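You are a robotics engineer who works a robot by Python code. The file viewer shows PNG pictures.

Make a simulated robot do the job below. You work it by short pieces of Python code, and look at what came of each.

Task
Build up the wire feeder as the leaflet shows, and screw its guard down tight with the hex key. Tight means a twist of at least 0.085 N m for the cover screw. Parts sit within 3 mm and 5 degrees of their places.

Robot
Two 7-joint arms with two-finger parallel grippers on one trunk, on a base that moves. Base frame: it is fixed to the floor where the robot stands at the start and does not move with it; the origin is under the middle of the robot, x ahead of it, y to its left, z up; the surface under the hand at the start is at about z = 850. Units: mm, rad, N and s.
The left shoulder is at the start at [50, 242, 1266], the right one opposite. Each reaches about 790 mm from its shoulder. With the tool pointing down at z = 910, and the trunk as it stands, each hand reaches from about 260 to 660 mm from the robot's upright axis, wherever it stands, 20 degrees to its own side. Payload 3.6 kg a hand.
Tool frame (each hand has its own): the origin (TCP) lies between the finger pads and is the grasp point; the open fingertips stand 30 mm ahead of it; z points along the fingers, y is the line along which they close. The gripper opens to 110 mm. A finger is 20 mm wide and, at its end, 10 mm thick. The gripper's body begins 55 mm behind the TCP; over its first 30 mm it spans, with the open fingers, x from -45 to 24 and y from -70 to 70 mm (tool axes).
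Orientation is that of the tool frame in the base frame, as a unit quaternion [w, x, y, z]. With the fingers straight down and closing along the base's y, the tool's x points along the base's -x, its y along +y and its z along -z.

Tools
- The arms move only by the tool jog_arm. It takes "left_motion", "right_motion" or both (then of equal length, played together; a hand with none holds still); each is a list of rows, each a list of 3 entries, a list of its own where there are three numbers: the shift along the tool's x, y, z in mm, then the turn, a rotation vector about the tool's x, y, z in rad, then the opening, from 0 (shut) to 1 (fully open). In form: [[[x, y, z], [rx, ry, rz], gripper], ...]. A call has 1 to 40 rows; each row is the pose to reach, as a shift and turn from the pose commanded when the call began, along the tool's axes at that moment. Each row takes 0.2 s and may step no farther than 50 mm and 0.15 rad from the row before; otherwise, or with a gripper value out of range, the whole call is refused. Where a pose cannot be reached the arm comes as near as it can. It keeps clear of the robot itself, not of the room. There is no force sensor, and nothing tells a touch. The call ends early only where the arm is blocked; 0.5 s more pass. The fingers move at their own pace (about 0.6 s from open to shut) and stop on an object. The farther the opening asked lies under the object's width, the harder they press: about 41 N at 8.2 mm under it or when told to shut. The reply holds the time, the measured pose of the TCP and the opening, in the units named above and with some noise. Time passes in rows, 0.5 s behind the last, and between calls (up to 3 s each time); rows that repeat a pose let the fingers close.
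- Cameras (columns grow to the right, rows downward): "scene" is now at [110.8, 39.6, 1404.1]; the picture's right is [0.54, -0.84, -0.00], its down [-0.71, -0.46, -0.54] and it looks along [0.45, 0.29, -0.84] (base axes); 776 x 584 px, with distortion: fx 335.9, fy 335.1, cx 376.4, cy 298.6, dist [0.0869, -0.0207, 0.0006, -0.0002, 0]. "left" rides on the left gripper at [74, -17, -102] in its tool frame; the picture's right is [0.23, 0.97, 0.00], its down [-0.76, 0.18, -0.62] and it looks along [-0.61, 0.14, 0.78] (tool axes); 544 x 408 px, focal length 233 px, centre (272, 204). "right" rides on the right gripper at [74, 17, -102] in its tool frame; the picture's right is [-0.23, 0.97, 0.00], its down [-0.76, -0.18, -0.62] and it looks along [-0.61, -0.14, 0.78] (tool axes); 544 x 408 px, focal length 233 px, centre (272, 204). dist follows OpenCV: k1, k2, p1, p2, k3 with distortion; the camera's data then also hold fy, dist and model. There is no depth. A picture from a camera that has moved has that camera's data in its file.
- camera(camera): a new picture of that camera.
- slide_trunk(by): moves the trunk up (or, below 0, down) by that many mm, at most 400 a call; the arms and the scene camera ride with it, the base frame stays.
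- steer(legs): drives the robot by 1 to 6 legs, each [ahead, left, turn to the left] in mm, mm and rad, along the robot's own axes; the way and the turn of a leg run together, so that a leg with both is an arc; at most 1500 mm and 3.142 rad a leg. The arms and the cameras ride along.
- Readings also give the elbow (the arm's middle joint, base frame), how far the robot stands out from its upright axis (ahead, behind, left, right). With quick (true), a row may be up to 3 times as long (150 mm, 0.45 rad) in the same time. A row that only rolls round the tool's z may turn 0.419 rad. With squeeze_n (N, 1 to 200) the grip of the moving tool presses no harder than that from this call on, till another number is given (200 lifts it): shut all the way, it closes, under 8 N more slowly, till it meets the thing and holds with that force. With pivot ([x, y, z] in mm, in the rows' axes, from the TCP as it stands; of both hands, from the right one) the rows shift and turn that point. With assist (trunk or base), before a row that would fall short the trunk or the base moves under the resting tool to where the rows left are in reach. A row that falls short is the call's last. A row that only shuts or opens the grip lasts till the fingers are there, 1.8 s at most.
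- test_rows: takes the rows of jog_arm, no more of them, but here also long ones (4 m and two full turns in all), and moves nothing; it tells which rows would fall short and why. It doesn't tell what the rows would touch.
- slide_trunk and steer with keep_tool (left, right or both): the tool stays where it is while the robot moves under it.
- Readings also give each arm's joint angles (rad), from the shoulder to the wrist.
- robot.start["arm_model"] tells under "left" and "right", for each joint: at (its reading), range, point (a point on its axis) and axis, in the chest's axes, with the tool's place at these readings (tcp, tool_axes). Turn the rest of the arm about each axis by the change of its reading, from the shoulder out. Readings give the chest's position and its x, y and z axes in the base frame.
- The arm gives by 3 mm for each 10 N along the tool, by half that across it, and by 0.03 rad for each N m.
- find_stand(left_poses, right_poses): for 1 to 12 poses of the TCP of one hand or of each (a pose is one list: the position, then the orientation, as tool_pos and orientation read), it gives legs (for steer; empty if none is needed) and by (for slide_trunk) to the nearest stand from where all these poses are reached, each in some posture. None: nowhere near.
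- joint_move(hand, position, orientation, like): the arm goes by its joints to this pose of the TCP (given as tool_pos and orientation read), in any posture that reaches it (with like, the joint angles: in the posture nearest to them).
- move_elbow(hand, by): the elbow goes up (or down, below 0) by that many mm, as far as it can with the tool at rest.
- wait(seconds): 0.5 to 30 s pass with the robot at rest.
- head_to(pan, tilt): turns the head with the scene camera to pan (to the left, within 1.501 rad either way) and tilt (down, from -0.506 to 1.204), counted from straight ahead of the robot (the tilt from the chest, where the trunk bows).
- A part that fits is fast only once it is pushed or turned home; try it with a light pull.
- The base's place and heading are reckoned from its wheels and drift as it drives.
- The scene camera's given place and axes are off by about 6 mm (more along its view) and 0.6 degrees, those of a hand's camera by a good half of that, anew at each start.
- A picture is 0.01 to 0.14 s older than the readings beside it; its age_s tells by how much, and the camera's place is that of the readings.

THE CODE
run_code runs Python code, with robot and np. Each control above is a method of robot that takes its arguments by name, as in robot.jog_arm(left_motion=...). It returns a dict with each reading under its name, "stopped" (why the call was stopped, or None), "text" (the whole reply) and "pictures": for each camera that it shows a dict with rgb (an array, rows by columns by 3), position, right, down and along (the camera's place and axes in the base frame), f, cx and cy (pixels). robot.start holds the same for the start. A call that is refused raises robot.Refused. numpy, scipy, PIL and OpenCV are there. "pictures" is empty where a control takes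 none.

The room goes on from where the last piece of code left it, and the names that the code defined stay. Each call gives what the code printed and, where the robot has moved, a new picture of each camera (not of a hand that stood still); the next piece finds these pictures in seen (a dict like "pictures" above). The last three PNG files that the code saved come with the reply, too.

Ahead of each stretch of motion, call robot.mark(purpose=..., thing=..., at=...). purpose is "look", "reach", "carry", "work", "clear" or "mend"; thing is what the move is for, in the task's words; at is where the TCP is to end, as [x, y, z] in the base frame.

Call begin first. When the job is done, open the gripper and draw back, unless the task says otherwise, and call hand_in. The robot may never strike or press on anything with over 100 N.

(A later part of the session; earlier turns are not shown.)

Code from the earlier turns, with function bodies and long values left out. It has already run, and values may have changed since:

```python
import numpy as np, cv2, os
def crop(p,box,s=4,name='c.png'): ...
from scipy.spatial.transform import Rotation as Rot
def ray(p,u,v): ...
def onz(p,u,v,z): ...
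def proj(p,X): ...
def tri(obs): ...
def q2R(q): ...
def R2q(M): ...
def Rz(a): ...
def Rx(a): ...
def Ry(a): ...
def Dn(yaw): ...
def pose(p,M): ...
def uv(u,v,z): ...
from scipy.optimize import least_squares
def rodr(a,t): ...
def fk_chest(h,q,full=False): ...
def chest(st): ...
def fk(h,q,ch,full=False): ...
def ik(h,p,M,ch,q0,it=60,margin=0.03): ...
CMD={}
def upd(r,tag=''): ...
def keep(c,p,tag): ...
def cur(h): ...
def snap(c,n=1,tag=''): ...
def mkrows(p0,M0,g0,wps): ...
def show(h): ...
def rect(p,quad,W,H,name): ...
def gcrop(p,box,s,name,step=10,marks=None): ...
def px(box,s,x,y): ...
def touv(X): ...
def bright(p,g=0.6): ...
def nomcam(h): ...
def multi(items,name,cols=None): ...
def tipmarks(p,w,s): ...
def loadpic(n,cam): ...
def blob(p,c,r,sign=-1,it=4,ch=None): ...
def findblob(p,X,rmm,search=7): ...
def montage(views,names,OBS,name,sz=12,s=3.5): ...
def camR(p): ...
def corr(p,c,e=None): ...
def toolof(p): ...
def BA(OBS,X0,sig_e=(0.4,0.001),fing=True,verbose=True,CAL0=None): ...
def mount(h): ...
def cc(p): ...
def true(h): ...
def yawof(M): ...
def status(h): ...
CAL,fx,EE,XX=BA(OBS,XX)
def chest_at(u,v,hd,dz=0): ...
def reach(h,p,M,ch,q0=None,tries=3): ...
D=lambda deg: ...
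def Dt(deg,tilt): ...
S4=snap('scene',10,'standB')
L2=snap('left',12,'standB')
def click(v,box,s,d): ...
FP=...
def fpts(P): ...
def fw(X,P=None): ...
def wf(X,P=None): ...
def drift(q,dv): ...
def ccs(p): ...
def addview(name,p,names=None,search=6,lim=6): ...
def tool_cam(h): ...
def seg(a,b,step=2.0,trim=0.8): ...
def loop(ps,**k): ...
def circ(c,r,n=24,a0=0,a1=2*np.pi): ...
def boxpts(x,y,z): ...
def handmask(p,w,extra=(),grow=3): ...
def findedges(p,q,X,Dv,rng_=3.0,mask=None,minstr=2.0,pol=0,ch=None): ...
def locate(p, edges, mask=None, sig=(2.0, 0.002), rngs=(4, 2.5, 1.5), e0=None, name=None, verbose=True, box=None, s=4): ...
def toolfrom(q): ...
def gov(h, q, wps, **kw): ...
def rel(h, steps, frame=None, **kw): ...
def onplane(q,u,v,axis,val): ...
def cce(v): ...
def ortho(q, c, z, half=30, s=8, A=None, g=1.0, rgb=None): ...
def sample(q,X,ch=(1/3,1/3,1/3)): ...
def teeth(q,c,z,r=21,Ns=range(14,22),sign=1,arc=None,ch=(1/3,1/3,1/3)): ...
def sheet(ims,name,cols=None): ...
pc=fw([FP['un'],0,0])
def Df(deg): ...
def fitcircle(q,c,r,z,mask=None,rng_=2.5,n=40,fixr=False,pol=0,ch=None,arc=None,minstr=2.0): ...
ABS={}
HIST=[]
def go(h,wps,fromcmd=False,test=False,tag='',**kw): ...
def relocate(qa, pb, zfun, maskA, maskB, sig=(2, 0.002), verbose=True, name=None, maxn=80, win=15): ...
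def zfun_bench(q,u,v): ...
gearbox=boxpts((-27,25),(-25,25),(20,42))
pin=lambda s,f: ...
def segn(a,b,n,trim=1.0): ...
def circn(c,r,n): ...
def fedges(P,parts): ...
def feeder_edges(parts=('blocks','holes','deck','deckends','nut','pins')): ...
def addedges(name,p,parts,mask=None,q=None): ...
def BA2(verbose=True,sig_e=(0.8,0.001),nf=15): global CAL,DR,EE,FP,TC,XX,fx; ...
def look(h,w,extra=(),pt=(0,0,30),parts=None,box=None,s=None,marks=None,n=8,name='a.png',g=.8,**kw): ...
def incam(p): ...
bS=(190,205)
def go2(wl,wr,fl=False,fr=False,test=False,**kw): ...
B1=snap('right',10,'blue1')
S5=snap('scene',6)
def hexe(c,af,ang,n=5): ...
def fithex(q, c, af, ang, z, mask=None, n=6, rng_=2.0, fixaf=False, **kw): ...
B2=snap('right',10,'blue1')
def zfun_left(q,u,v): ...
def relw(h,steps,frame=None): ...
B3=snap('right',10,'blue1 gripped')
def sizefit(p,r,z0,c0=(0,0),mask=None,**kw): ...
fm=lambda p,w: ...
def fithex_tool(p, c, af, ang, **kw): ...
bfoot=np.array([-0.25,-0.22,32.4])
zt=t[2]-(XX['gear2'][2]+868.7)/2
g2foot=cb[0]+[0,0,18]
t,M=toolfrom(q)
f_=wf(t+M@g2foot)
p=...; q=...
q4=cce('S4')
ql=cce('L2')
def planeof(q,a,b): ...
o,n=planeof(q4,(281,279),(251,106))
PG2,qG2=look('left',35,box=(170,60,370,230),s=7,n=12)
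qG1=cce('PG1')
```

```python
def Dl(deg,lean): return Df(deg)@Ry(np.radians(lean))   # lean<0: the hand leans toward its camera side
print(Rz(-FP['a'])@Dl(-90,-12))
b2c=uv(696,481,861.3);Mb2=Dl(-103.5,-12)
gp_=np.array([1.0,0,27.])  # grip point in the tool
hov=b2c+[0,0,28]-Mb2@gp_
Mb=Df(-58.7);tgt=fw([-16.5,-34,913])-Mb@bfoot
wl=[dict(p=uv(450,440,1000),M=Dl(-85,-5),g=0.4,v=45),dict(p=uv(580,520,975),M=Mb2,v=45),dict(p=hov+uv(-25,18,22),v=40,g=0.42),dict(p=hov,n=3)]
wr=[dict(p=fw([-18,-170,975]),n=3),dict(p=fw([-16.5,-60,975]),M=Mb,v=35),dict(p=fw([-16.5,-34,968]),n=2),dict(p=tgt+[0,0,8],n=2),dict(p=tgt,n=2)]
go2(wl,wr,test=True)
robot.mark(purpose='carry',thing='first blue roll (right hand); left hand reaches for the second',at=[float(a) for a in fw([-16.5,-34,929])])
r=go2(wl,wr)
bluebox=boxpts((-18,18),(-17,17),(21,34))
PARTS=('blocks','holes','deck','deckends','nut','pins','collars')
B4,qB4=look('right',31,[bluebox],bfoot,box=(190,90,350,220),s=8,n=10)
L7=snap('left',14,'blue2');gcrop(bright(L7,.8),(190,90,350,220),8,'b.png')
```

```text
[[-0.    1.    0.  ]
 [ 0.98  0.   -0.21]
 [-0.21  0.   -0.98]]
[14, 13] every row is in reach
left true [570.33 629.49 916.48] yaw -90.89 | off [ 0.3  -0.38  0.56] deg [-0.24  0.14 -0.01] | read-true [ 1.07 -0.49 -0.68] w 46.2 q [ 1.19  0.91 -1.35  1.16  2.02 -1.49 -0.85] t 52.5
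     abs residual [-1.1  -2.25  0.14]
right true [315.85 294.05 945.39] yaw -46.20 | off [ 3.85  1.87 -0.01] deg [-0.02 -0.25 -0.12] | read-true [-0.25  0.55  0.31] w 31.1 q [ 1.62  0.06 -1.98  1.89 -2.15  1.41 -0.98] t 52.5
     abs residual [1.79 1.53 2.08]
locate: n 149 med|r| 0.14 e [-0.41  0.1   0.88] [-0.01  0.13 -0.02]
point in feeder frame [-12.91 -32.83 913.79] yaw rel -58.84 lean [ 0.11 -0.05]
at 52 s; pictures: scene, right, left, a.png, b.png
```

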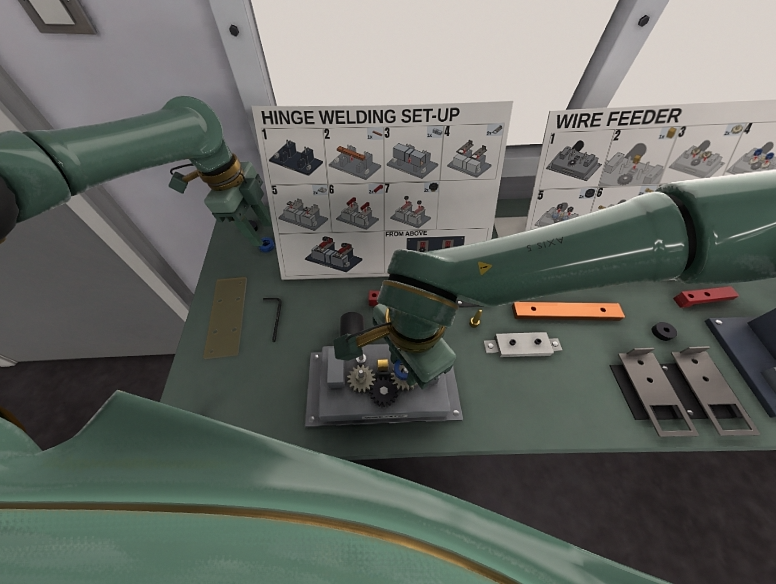

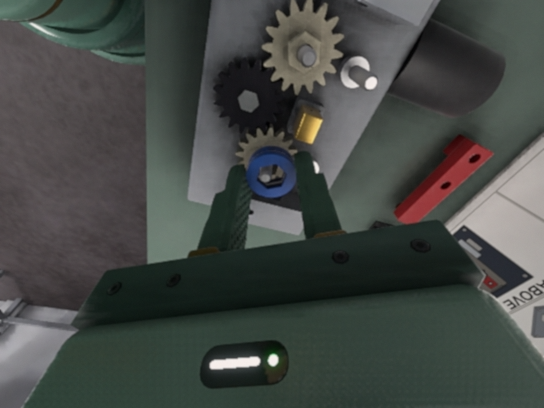

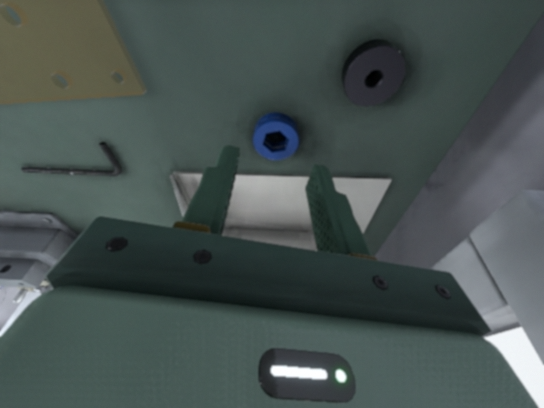

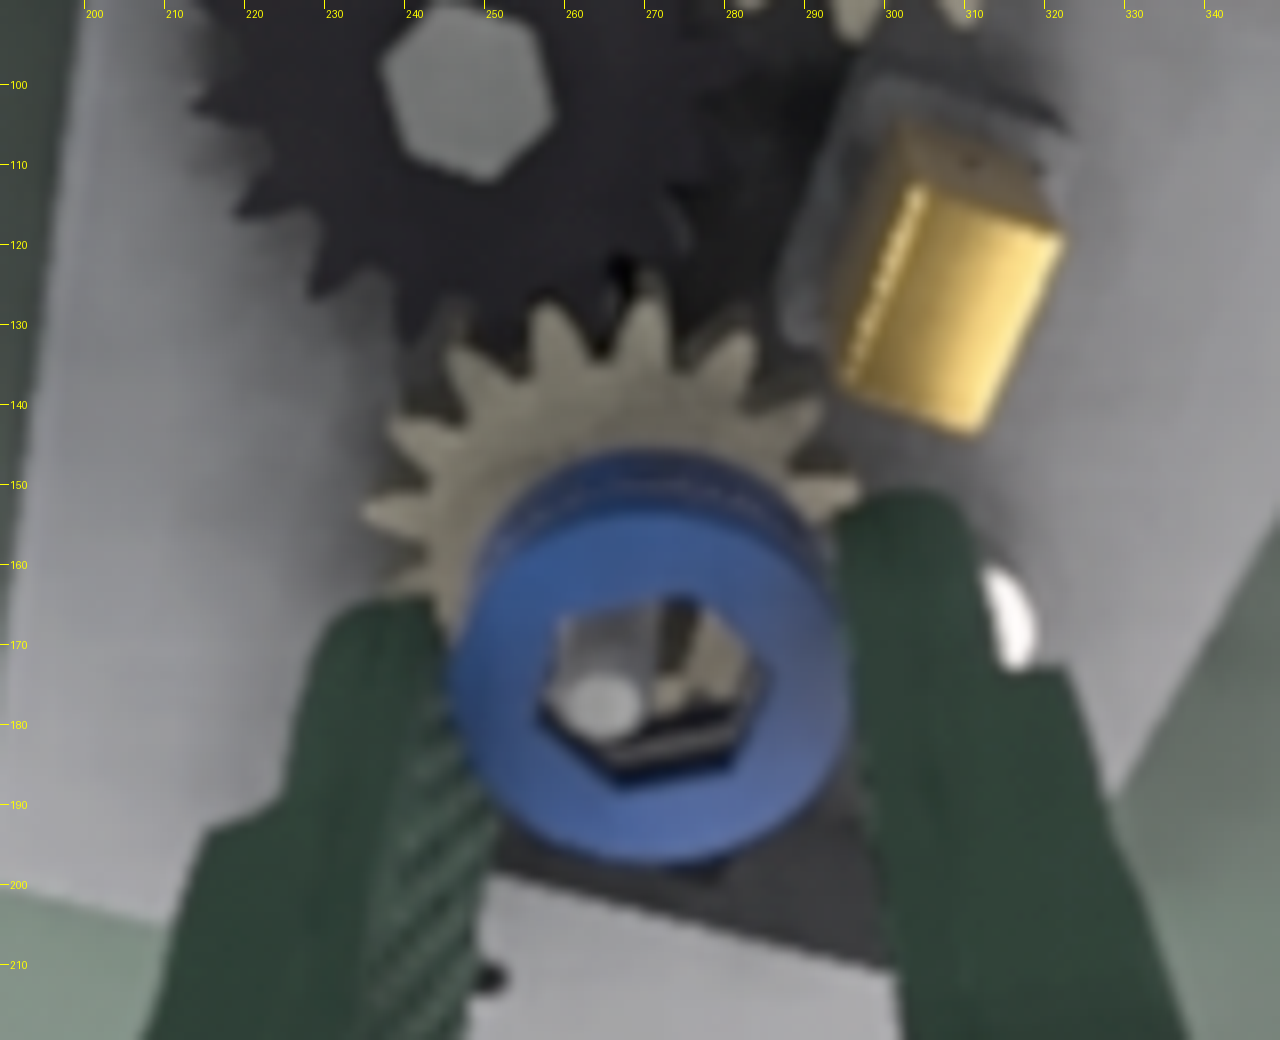

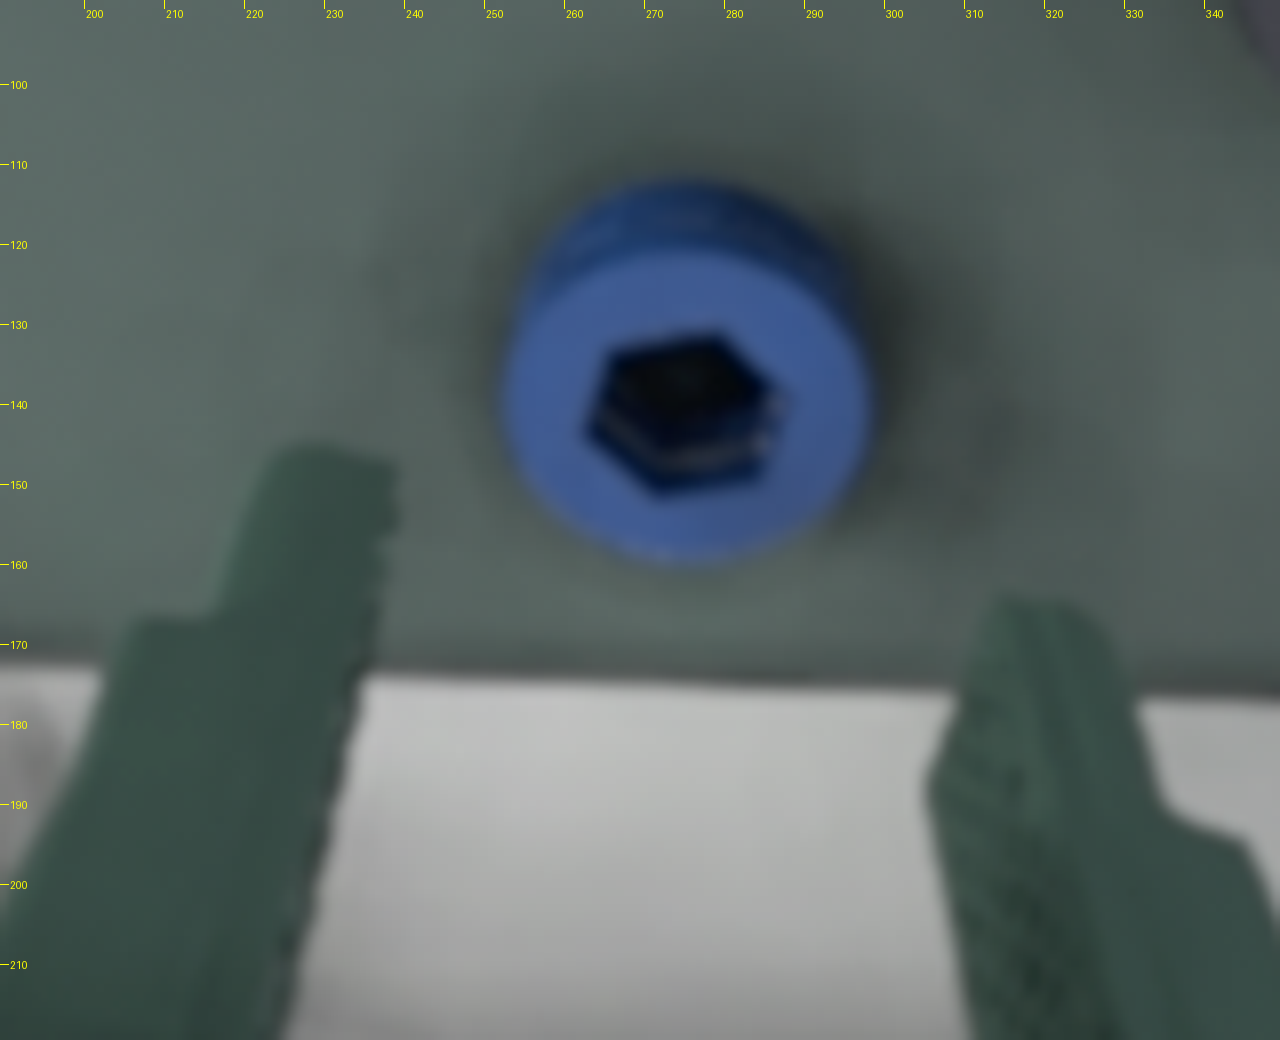

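```python
def meanres(h,n=12):
    H=[x for x in HIST if x['h']==h and not x.get('contact')][-n:];r=np.array([x['true'][0]-x['abs'][0] for x in H]);a=np.array([Rot.from_matrix(x['true'][1]@x['abs'][1].T).as_rotvec() for x in H])
    return np.median(r,0),np.median(a,0)
def useabs(h):
    r,a=meanres(h);CMD[h]=(ABS[h][0]+r,Rot.from_rotvec(a).as_matrix()@ABS[h][1])
print(meanres('right'),meanres('left'))
def sizefitw(q,r,c0,mask=None,**kw):
    z=c0[2]
    for k in range(3):
        c,rr,n,md=fitcircle(q,c0,r,z,mask=mask,**kw);c0=c;z=q['position'][2]+(z-q['position'][2])*r/rr
    return fitcircle(q,c0,r,z,mask=mask,**kw)
q7=cc(L7);cb2=sizefitw(q7,16.05,b2c,ch=(-.5,0,.5),rng_=4);print(cb2,touv(cb2[0]));hx=fithex(q7,cb2[0],16.55,7,cb2[0][2]);print(hx)
print('black2',sizefitw(q7,16.05,XX['blk2'],rng_=5),fitcircle(q7,XX['blk2'],4,cb2[0][2],rng_=5))
psi=30-(-9.5+60-hx[2]);print(psi)
Mb2=Dl(psi-90,-12);g=np.r_[cb2[0][:2],861.3-6]-Mb2@[1.5,0,30]
CMD['left']=toolof(L7);CMD['right']=toolfrom(qB4)
tgt=fw([-16.5,-34,910.6])-Mb@bfoot
r=go2([dict(p=g+[0,0,12],M=Mb2,g=0.39,n=2),dict(p=g,n=2)],[dict(p=tgt,M=Mb,n=2)],True,True)
B5,qB5=look('right',31,[bluebox],bfoot,box=(190,90,350,220),s=8,n=10)
L8=snap('left',14,'blue2');gcrop(bright(L8,.8),(190,90,350,220),8,'b.png');t,M=toolof(L8);c_=sizefitw(cc(L8),16.05,cb2[0],ch=(-.5,0,.5),rng_=4);print(c_,M.T@(c_[0]-t))
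```

```text
(array([0.69, 0.98, 1.79]), array([-0.,  0., -0.])) (array([-0.25, -2.27, -0.23]), array([-0., -0.,  0.]))
(array([569.18, 626.82, 863.3 ]), np.float64(16.049999756063844), 39, 0.0763063315803123) [695.6  482.72 863.3 ]
(array([569.3 , 626.51, 863.3 ]), np.float64(16.058697639028217), np.float64(13.491256534680117), 36, 0.10418708709771278)
black2 (array([613.35, 679.  , 861.39]), np.float64(16.049999980917814), 38, 0.15968576450439542) (array([612.32, 679.29, 863.3 ]), np.float64(4.018597303674601), 34, 0.10824926616508335)
-7.008743465319881
left true [569.18 632.03 885.78] yaw -84.25 | off [0.46 0.46 0.82] deg [-0.19 -0.13  0.13] | read-true [ 1.12 -0.33  0.12] w 43.4 q [ 1.15  0.9  -1.4   1.12  1.98 -1.36 -0.81] t 53.8
     abs residual [-0.7  -1.89  0.95]
right true [312.69 291.36 940.36] yaw -45.81 | off [ 0.69 -0.82 -2.64] deg [ 0.06 -0.19  0.27] | read-true [-0.09  2.14  0.34] w 31.1 q [ 1.61  0.06 -2.    1.9  -2.16  1.4  -0.97] t 53.8
     abs residual [1.8  0.81 0.23]
locate: n 153 med|r| 0.15 e [-1.47  0.71  0.5 ] [-0.15  0.07  0.02]
point in feeder frame [-17.39 -34.24 908.6 ] yaw rel -58.41 lean [ 0.1  -0.11]
(array([569.64, 626.88, 862.62]), np.float64(16.049999848809442), 36, 0.11747146347779136) [-0.16 -0.1  23.72]
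at 54 s; pictures: scene, right, left, a.png, b.png
```

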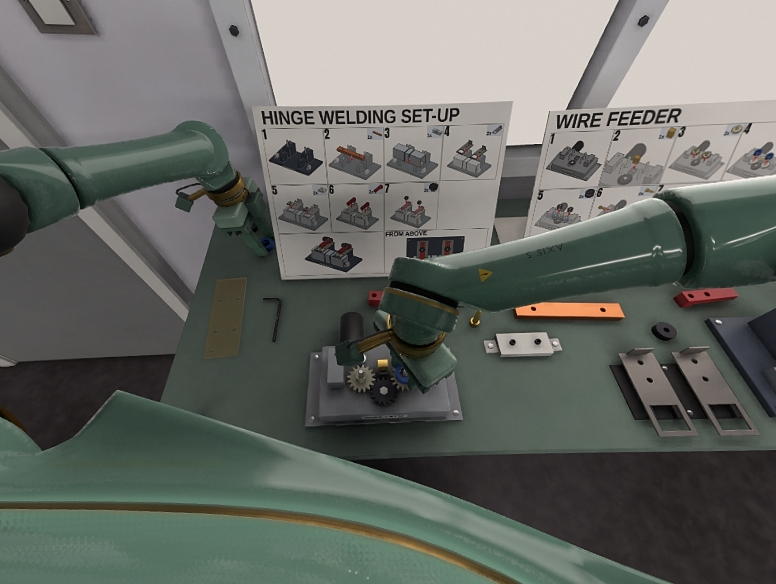

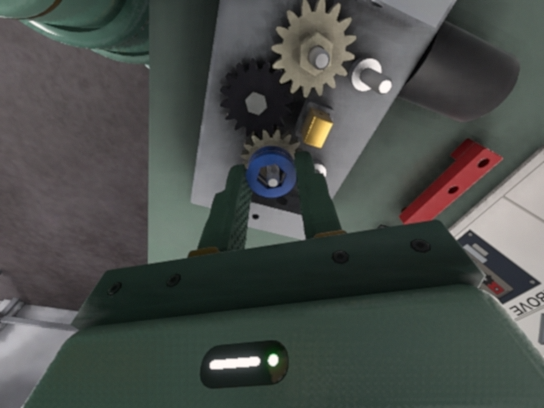

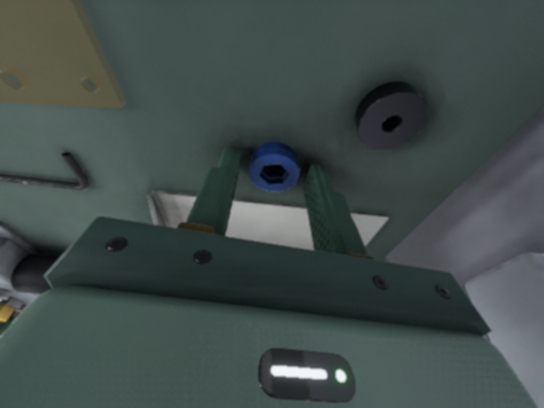

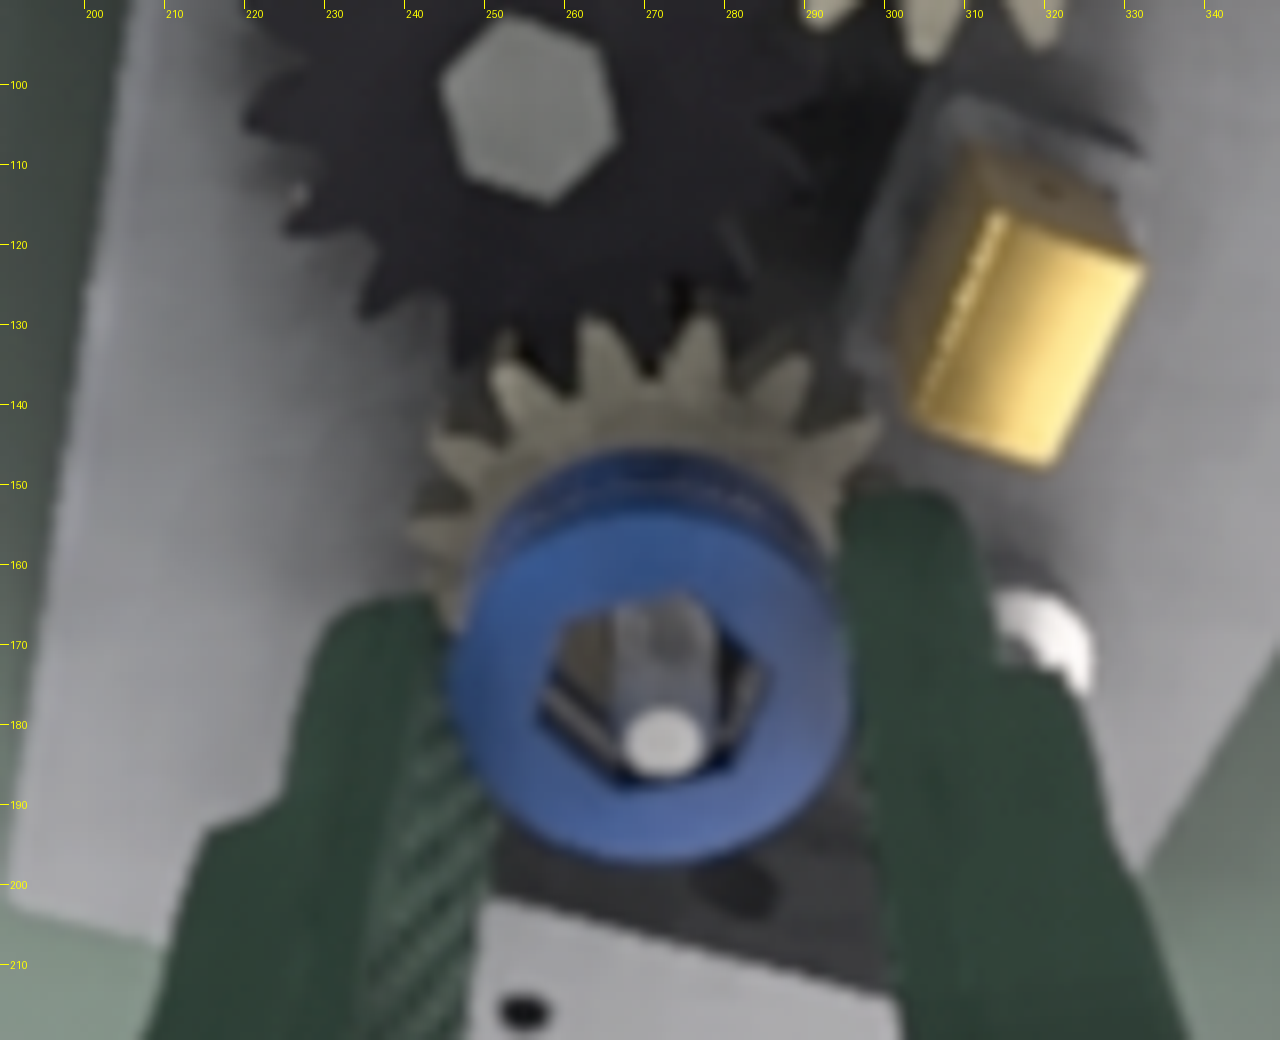

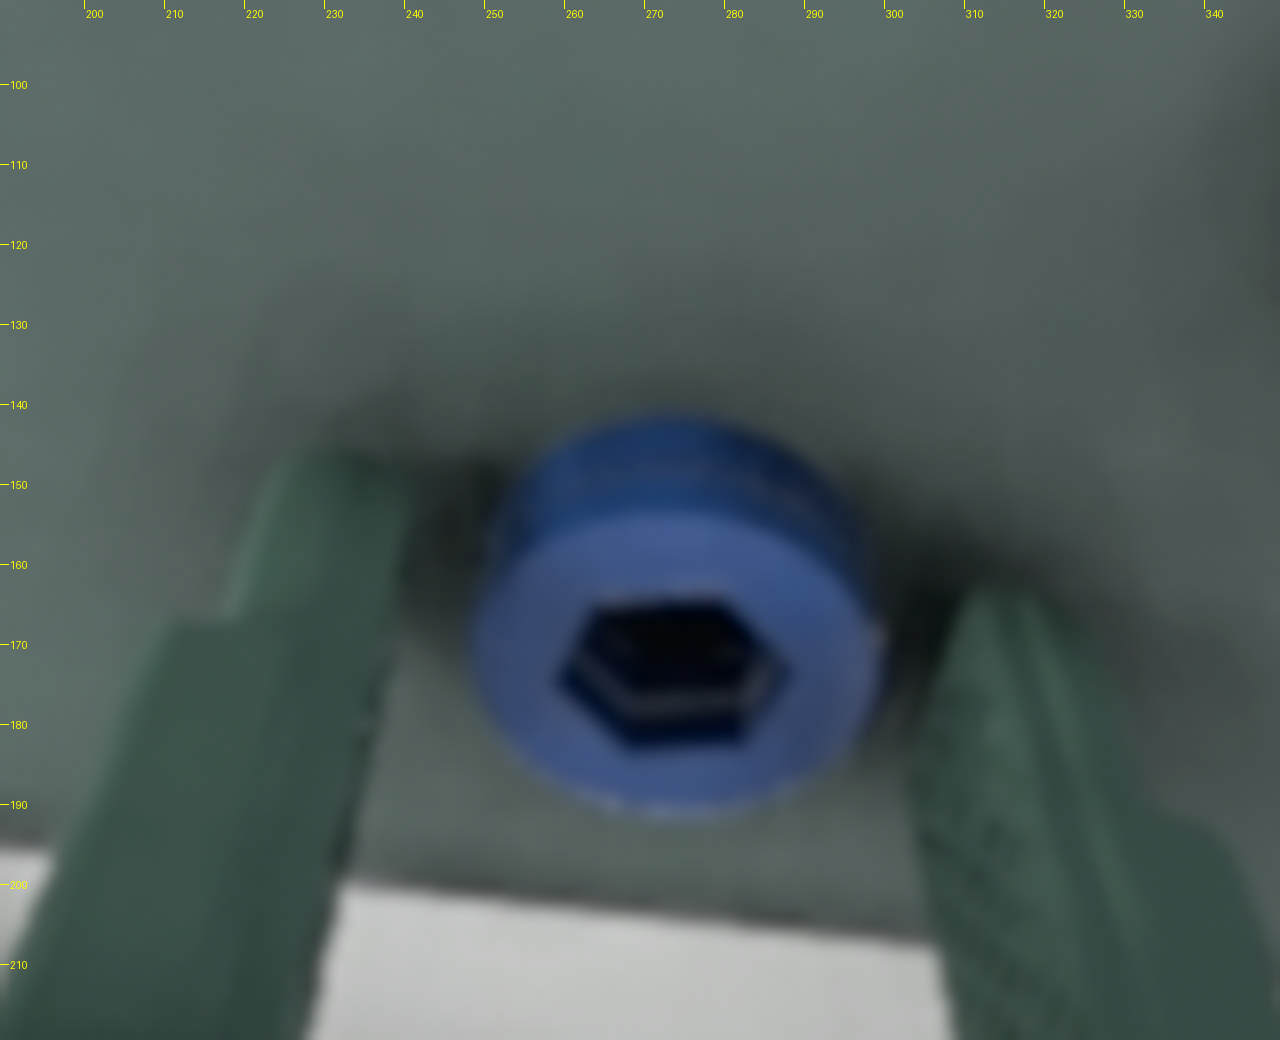

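```python
r=go2(relw('left',[dict(g=0.33,n=1),dict(g=0,n=1)]),relw('right',[dict(d=(0.9,0.2,0.2),yaw=-0.3,n=1),dict(d=(0.9,0.2,-3),yaw=-0.3,n=2)]),True,True,squeeze_n=20)
B6,qB6=look('right',31,[bluebox],bfoot,box=(190,90,350,220),s=8,n=10)
print(sizefit(B6,16.05,22,mask=fm(B6,32),ch=(-.5,0,.5),rng_=3))
L9=snap('left',14,'blue2 gripped');gcrop(bright(L9,.8),(190,90,350,220),8,'b.png');t9,M9=toolof(L9);c9=sizefitw(cc(L9),16.05,cb2[0],mask=fm(L9,32),ch=(-.5,0,.5),rng_=4);print(c9,M9.T@(c9[0]-t9),fithex(cc(L9),c9[0],16.55,13,c9[0][2]))
```

```text
left true [569.52 632.4  886.18] yaw -84.23 | off [0.8  0.83 1.23] deg [-0.21 -0.07  0.16] | read-true [ 1.08 -0.2   0.22] w 31.0 q [ 1.15  0.89 -1.39  1.11  1.98 -1.37 -0.82] t 54.9
     abs residual [-0.36 -1.51  1.36]
right true [312.78 291.2  937.9 ] yaw -46.24 | off [-0.06 -1.38 -2.1 ] deg [ 0.02 -0.18  0.14] | read-true [ 0.12  1.3  -0.4 ] w 31.1 q [ 1.6   0.06 -2.    1.89 -2.17  1.39 -0.96] t 54.9
     abs residual [1.05 0.25 0.77]
locate: n 154 med|r| 0.15 e [-0.9  0.9  0.1] [-0.09  0.08 -0.02]
point in feeder frame [-16.79 -34.25 905.65] yaw rel -58.87 lean [ 0.08 -0.09]
(array([ 0.77, -0.01, 20.47]), np.float64(16.05000007956221), 27, 0.05341405461625115)
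(array([570.02, 626.68, 862.02]), np.float64(16.05000275288363), 24, 0.1250630105429993) [-0.5  -0.1  24.84] (array([570.21, 626.17, 862.02]), np.float64(16.255594440138037), np.float64(14.22499534223352), 36, 0.13678568762680401)
at 55 s; pictures: scene, right, left, a.png, b.png
```

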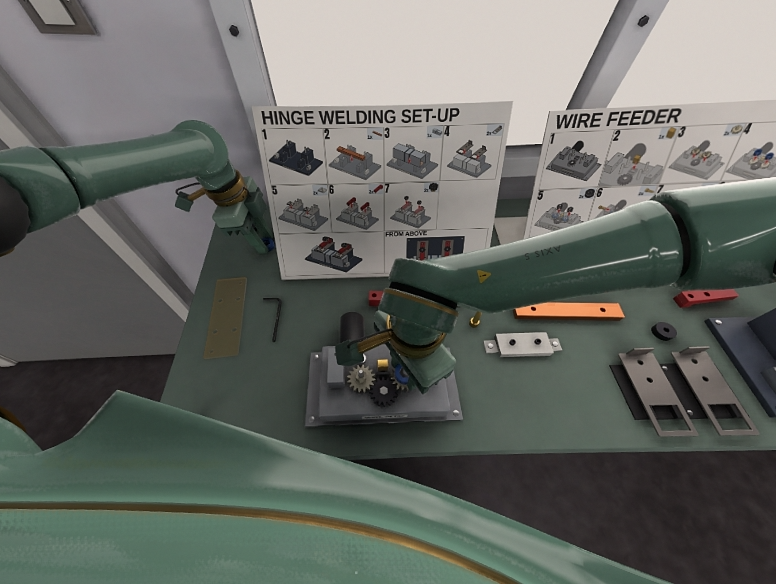

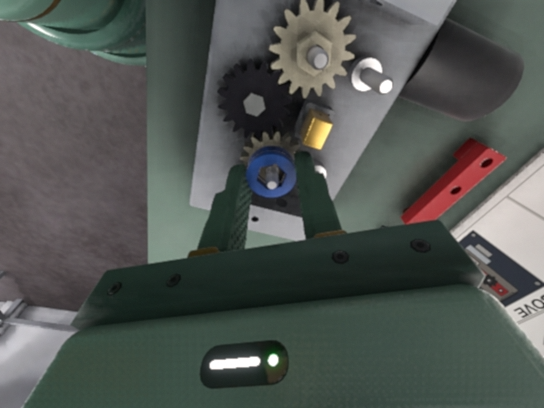

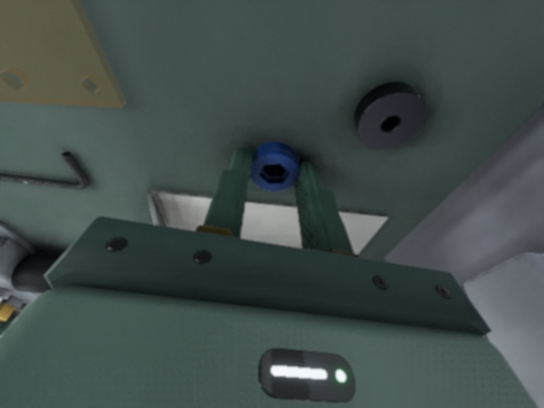

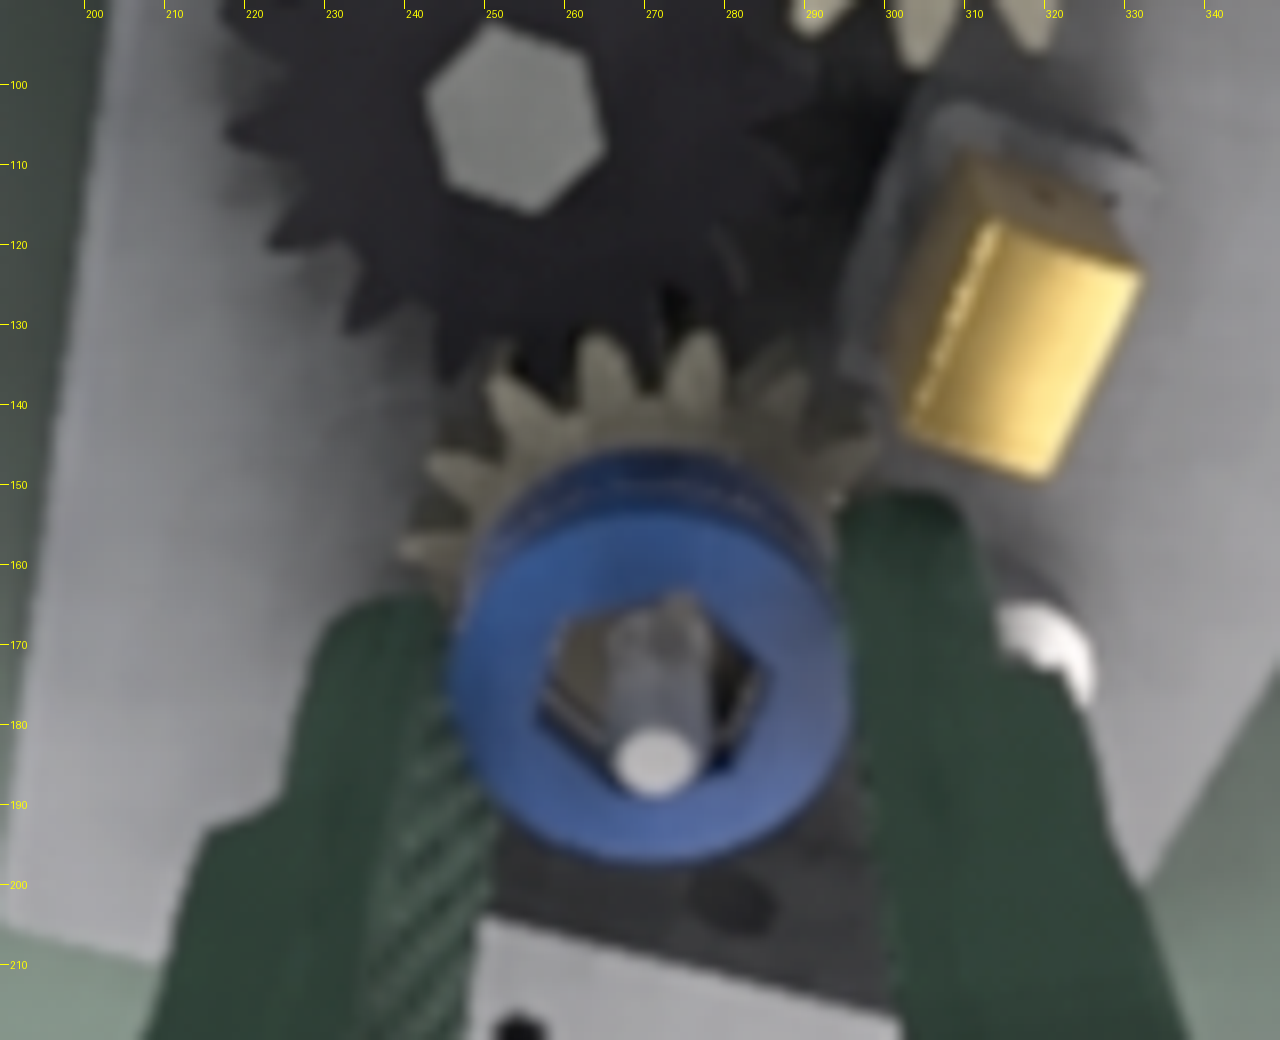

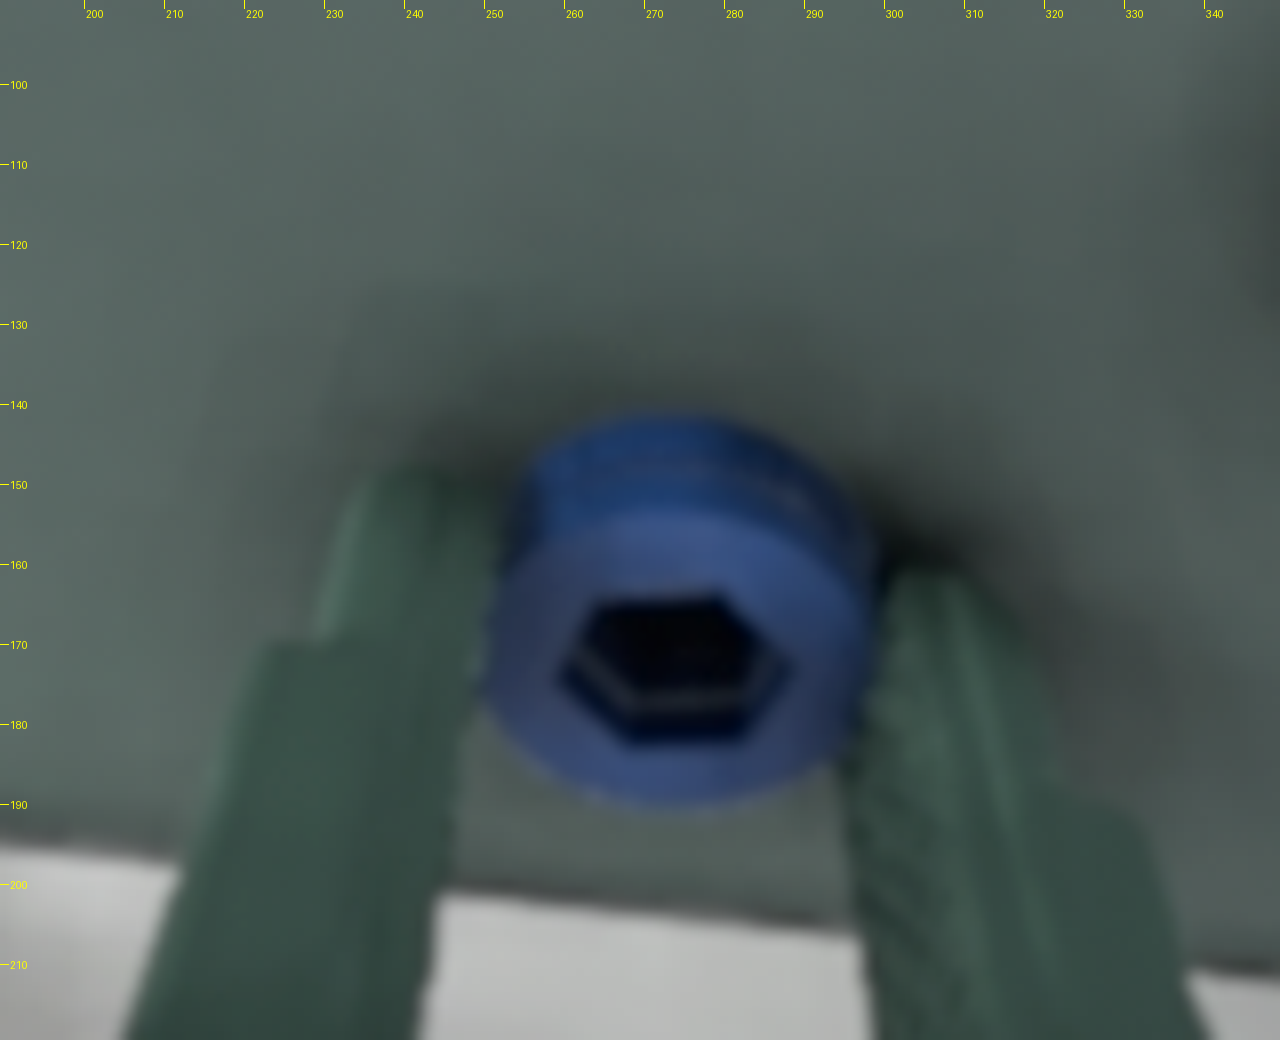

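```python
useabs('left');tl,Ml=CMD['left']
wl=[dict(p=tl+uv(0,3,15),n=1),dict(p=tl+uv(-15,25,50),n=1),dict(p=uv(600,520,965),n=2),dict(p=fw([70,215,985]),M=Dl(-75,-12),v=40)]
wr=relw('right',[dict(d=(0.25,0.2,-10.3),n=3)])
r=go2(wl,wr,True,True)
B7,qB7=look('right',31,[bluebox],bfoot,box=(190,90,350,220),s=8,n=10)
L10=snap('left',16,'blue2 held');gcrop(bright(L10,.8),(230,125,320,205),14,'b.png')
```

```text
left true [341.72 555.02 984.22] yaw -62.49 | off [-0.3   1.28 -0.78] deg [ 0.19  0.05 -0.11] | read-true [ 2.38  0.18 -0.32] w 31.0 q [ 1.11  1.43 -1.43  2.41  1.61 -1.37  0.43] t 57.3
     abs residual [-0.61 -0.8  -0.72]
right true [311.53 291.54 930.62] yaw -46.17 | off [-1.5  -1.29  0.92] deg [ 0.02 -0.06  0.21] | read-true [ 0.57  1.16 -0.82] w 31.1 q [ 1.59  0.05 -2.01  1.88 -2.17  1.38 -0.96] t 57.3
     abs residual [-0.41  0.37  3.79]
locate: n 147 med|r| 0.15 e [0.69 1.11 0.18] [-0.08  0.06 -0.05]
point in feeder frame [-16.4  -33.78 898.46] yaw rel -58.84 lean [-0.02 -0.06]
at 57 s; pictures: scene, right, left, a.png, b.png
```

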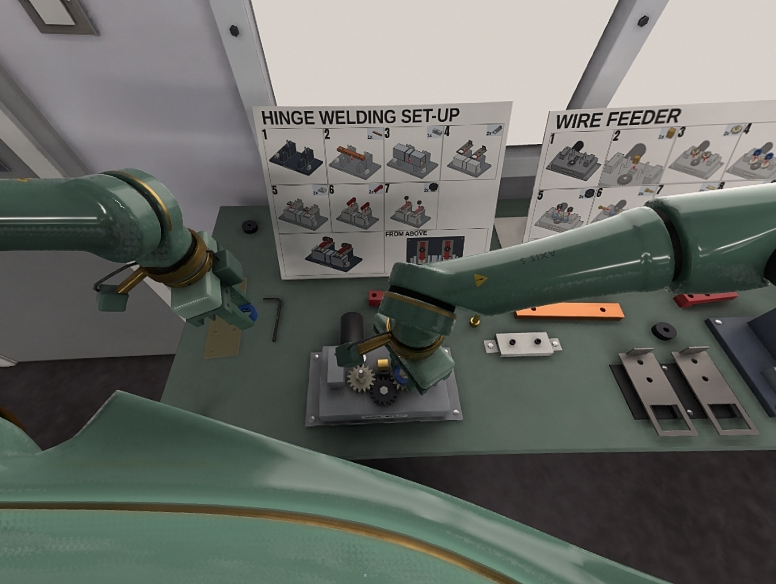

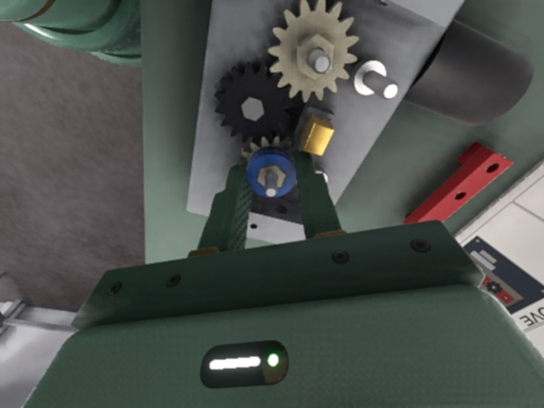

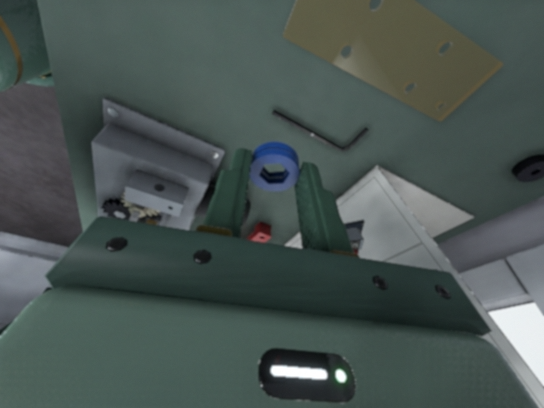

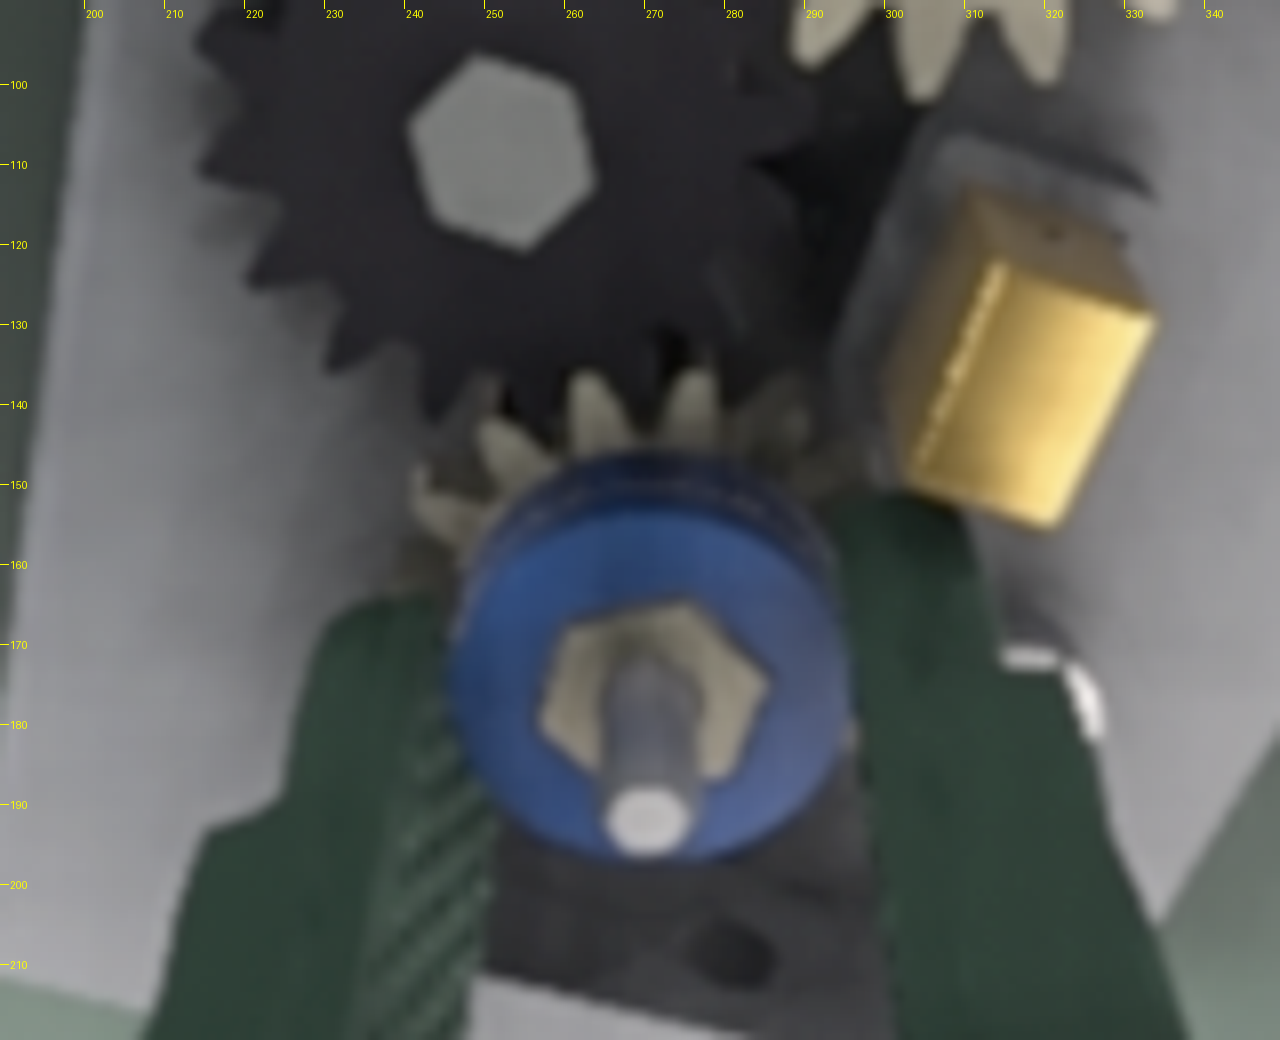

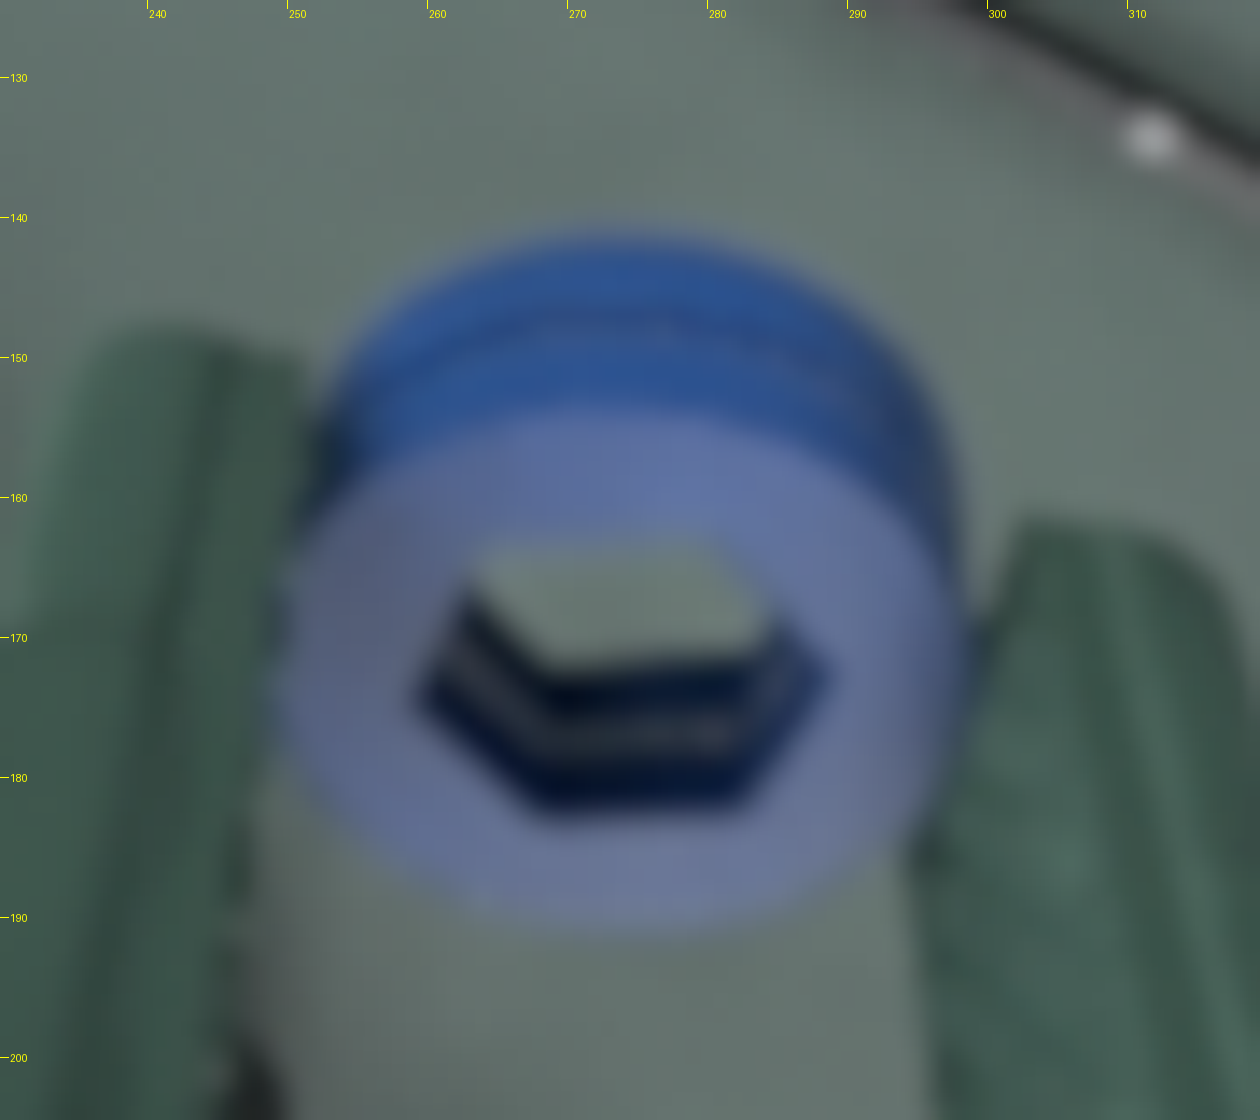

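```python
def fitmodel(q,model,x0,sig,mask=None,rngs=(2.5,1.5,1.2),ch=None,minstr=1.5,name=None,box=(230,125,320,205),s=12):
    x=np.array(x0,float);x0=np.array(x0,float)
    for r_ in rngs:
        X,Dv=model(x);f=findedges(q,q,X,Dv,r_,mask,minstr=minstr,ch=ch);I=[a[0] for a in f];U=np.array([a[1] for a in f]);N=np.array([a[2] for a in f]);w=np.clip(np.array([a[3] for a in f])/6,0.3,1)
        so=least_squares(lambda x:np.r_[((proj(q,model(x)[0][I])-U)*N).sum(1)*w/0.3,(x-x0)/np.array(sig)],x,loss='soft_l1',x_scale='jac');x=so.x
    sd=np.sqrt(np.diag(np.linalg.pinv(so.jac.T@so.jac)));print('fit',x,'sd',sd,'n',len(I),'med %.2f'%np.median(np.abs(so.fun[:len(I)]*0.3)))
    if name: gcrop(bright(q,.8),box,s,name,marks=proj(q,model(x)[0][I]))
    return x
def rollmodel(hexa=True,bore=4.0):
    def m(x):
        cx,cy,cz,tx,ty,ang,h,R_=x;A=Rx(np.radians(tx))@Ry(np.radians(ty));E=[circn((0,0,0),R_,48)]
        a=np.radians(np.linspace(-55,55,16));E.append((np.c_[R_*np.cos(a),R_*np.sin(a),h+0*a],np.c_[-np.sin(a),np.cos(a),0*a]))
        if hexa:
            r=16.6/np.sqrt(3);V=[r*np.array([np.cos(a),np.sin(a),0]) for a in np.radians(ang+60*np.arange(6))];E+=[segn(V[i],V[(i+1)%6],5,1.8) for i in range(6)]
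        else: E.append(circn((0,0,0),bore,20))
        return np.concatenate([a for a,b in E])@A.T+[cx,cy,cz],np.concatenate([b for a,b in E])@A.T
    return m
for p in [B1,B2,B3]:
    z=toolof(p)[0][2]-861
    x=fitmodel(incam(p),rollmodel(),[2 if p is B1 else -1,-2.4 if p is B1 else 0,z,0,0,90,10.5,16.05],[3,3,3,.3,.3,5,2,.05],mask=fm(p,p['st']['right_width']),rngs=(4,2,1.2));print('top z',toolof(p)[0][2]-x[2])
for p in [L8,L9,L10]:
    xb2=fitmodel(incam(p),rollmodel(),[-.3,0,24,0,12,69,11,16.05],[3,3,3,.5,5,5,2,.05],mask=fm(p,p['st']['left_width']),rngs=(3,2,1.2),name='a.png')
```

```text
fit [ 1.75 -2.44 49.9  -0.08  0.09 89.05 10.87 16.05] sd [0.24 0.08 0.5  0.28 0.28 1.15 0.28 0.04] n 94 med 0.07
top z 860.578085242643
fit [-1.19  1.21 21.79 -0.16  0.74 90.64 11.08 16.01] sd [0.32 0.08 0.53 0.28 0.42 1.16 0.24 0.06] n 94 med 0.10
top z 860.8756311095714
fit [ 0.06 -0.16 21.86  0.06  0.65 90.26 11.16 15.99] sd [0.4  0.11 0.68 0.27 0.55 1.19 0.34 0.07] n 76 med 0.11
top z 860.5666411493567
fit [-1.77  0.26 25.83 -0.24 11.43 69.9  11.87 16.11] sd [0.42 0.11 0.72 0.36 0.44 1.59 0.2  0.08] n 93 med 0.19
fit [-1.16  0.13 25.53  0.13 13.93 69.9  11.42 16.04] sd [0.49 0.12 0.87 0.38 0.6  1.44 0.24 0.05] n 77 med 0.20
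fit [-1.16  0.14 25.39 -0.01 11.75 69.44 11.75 15.8 ] sd [0.51 0.13 0.88 0.35 0.51 1.42 0.24 0.11] n 80 med 0.15
at 57 s; pictures: a.png
```

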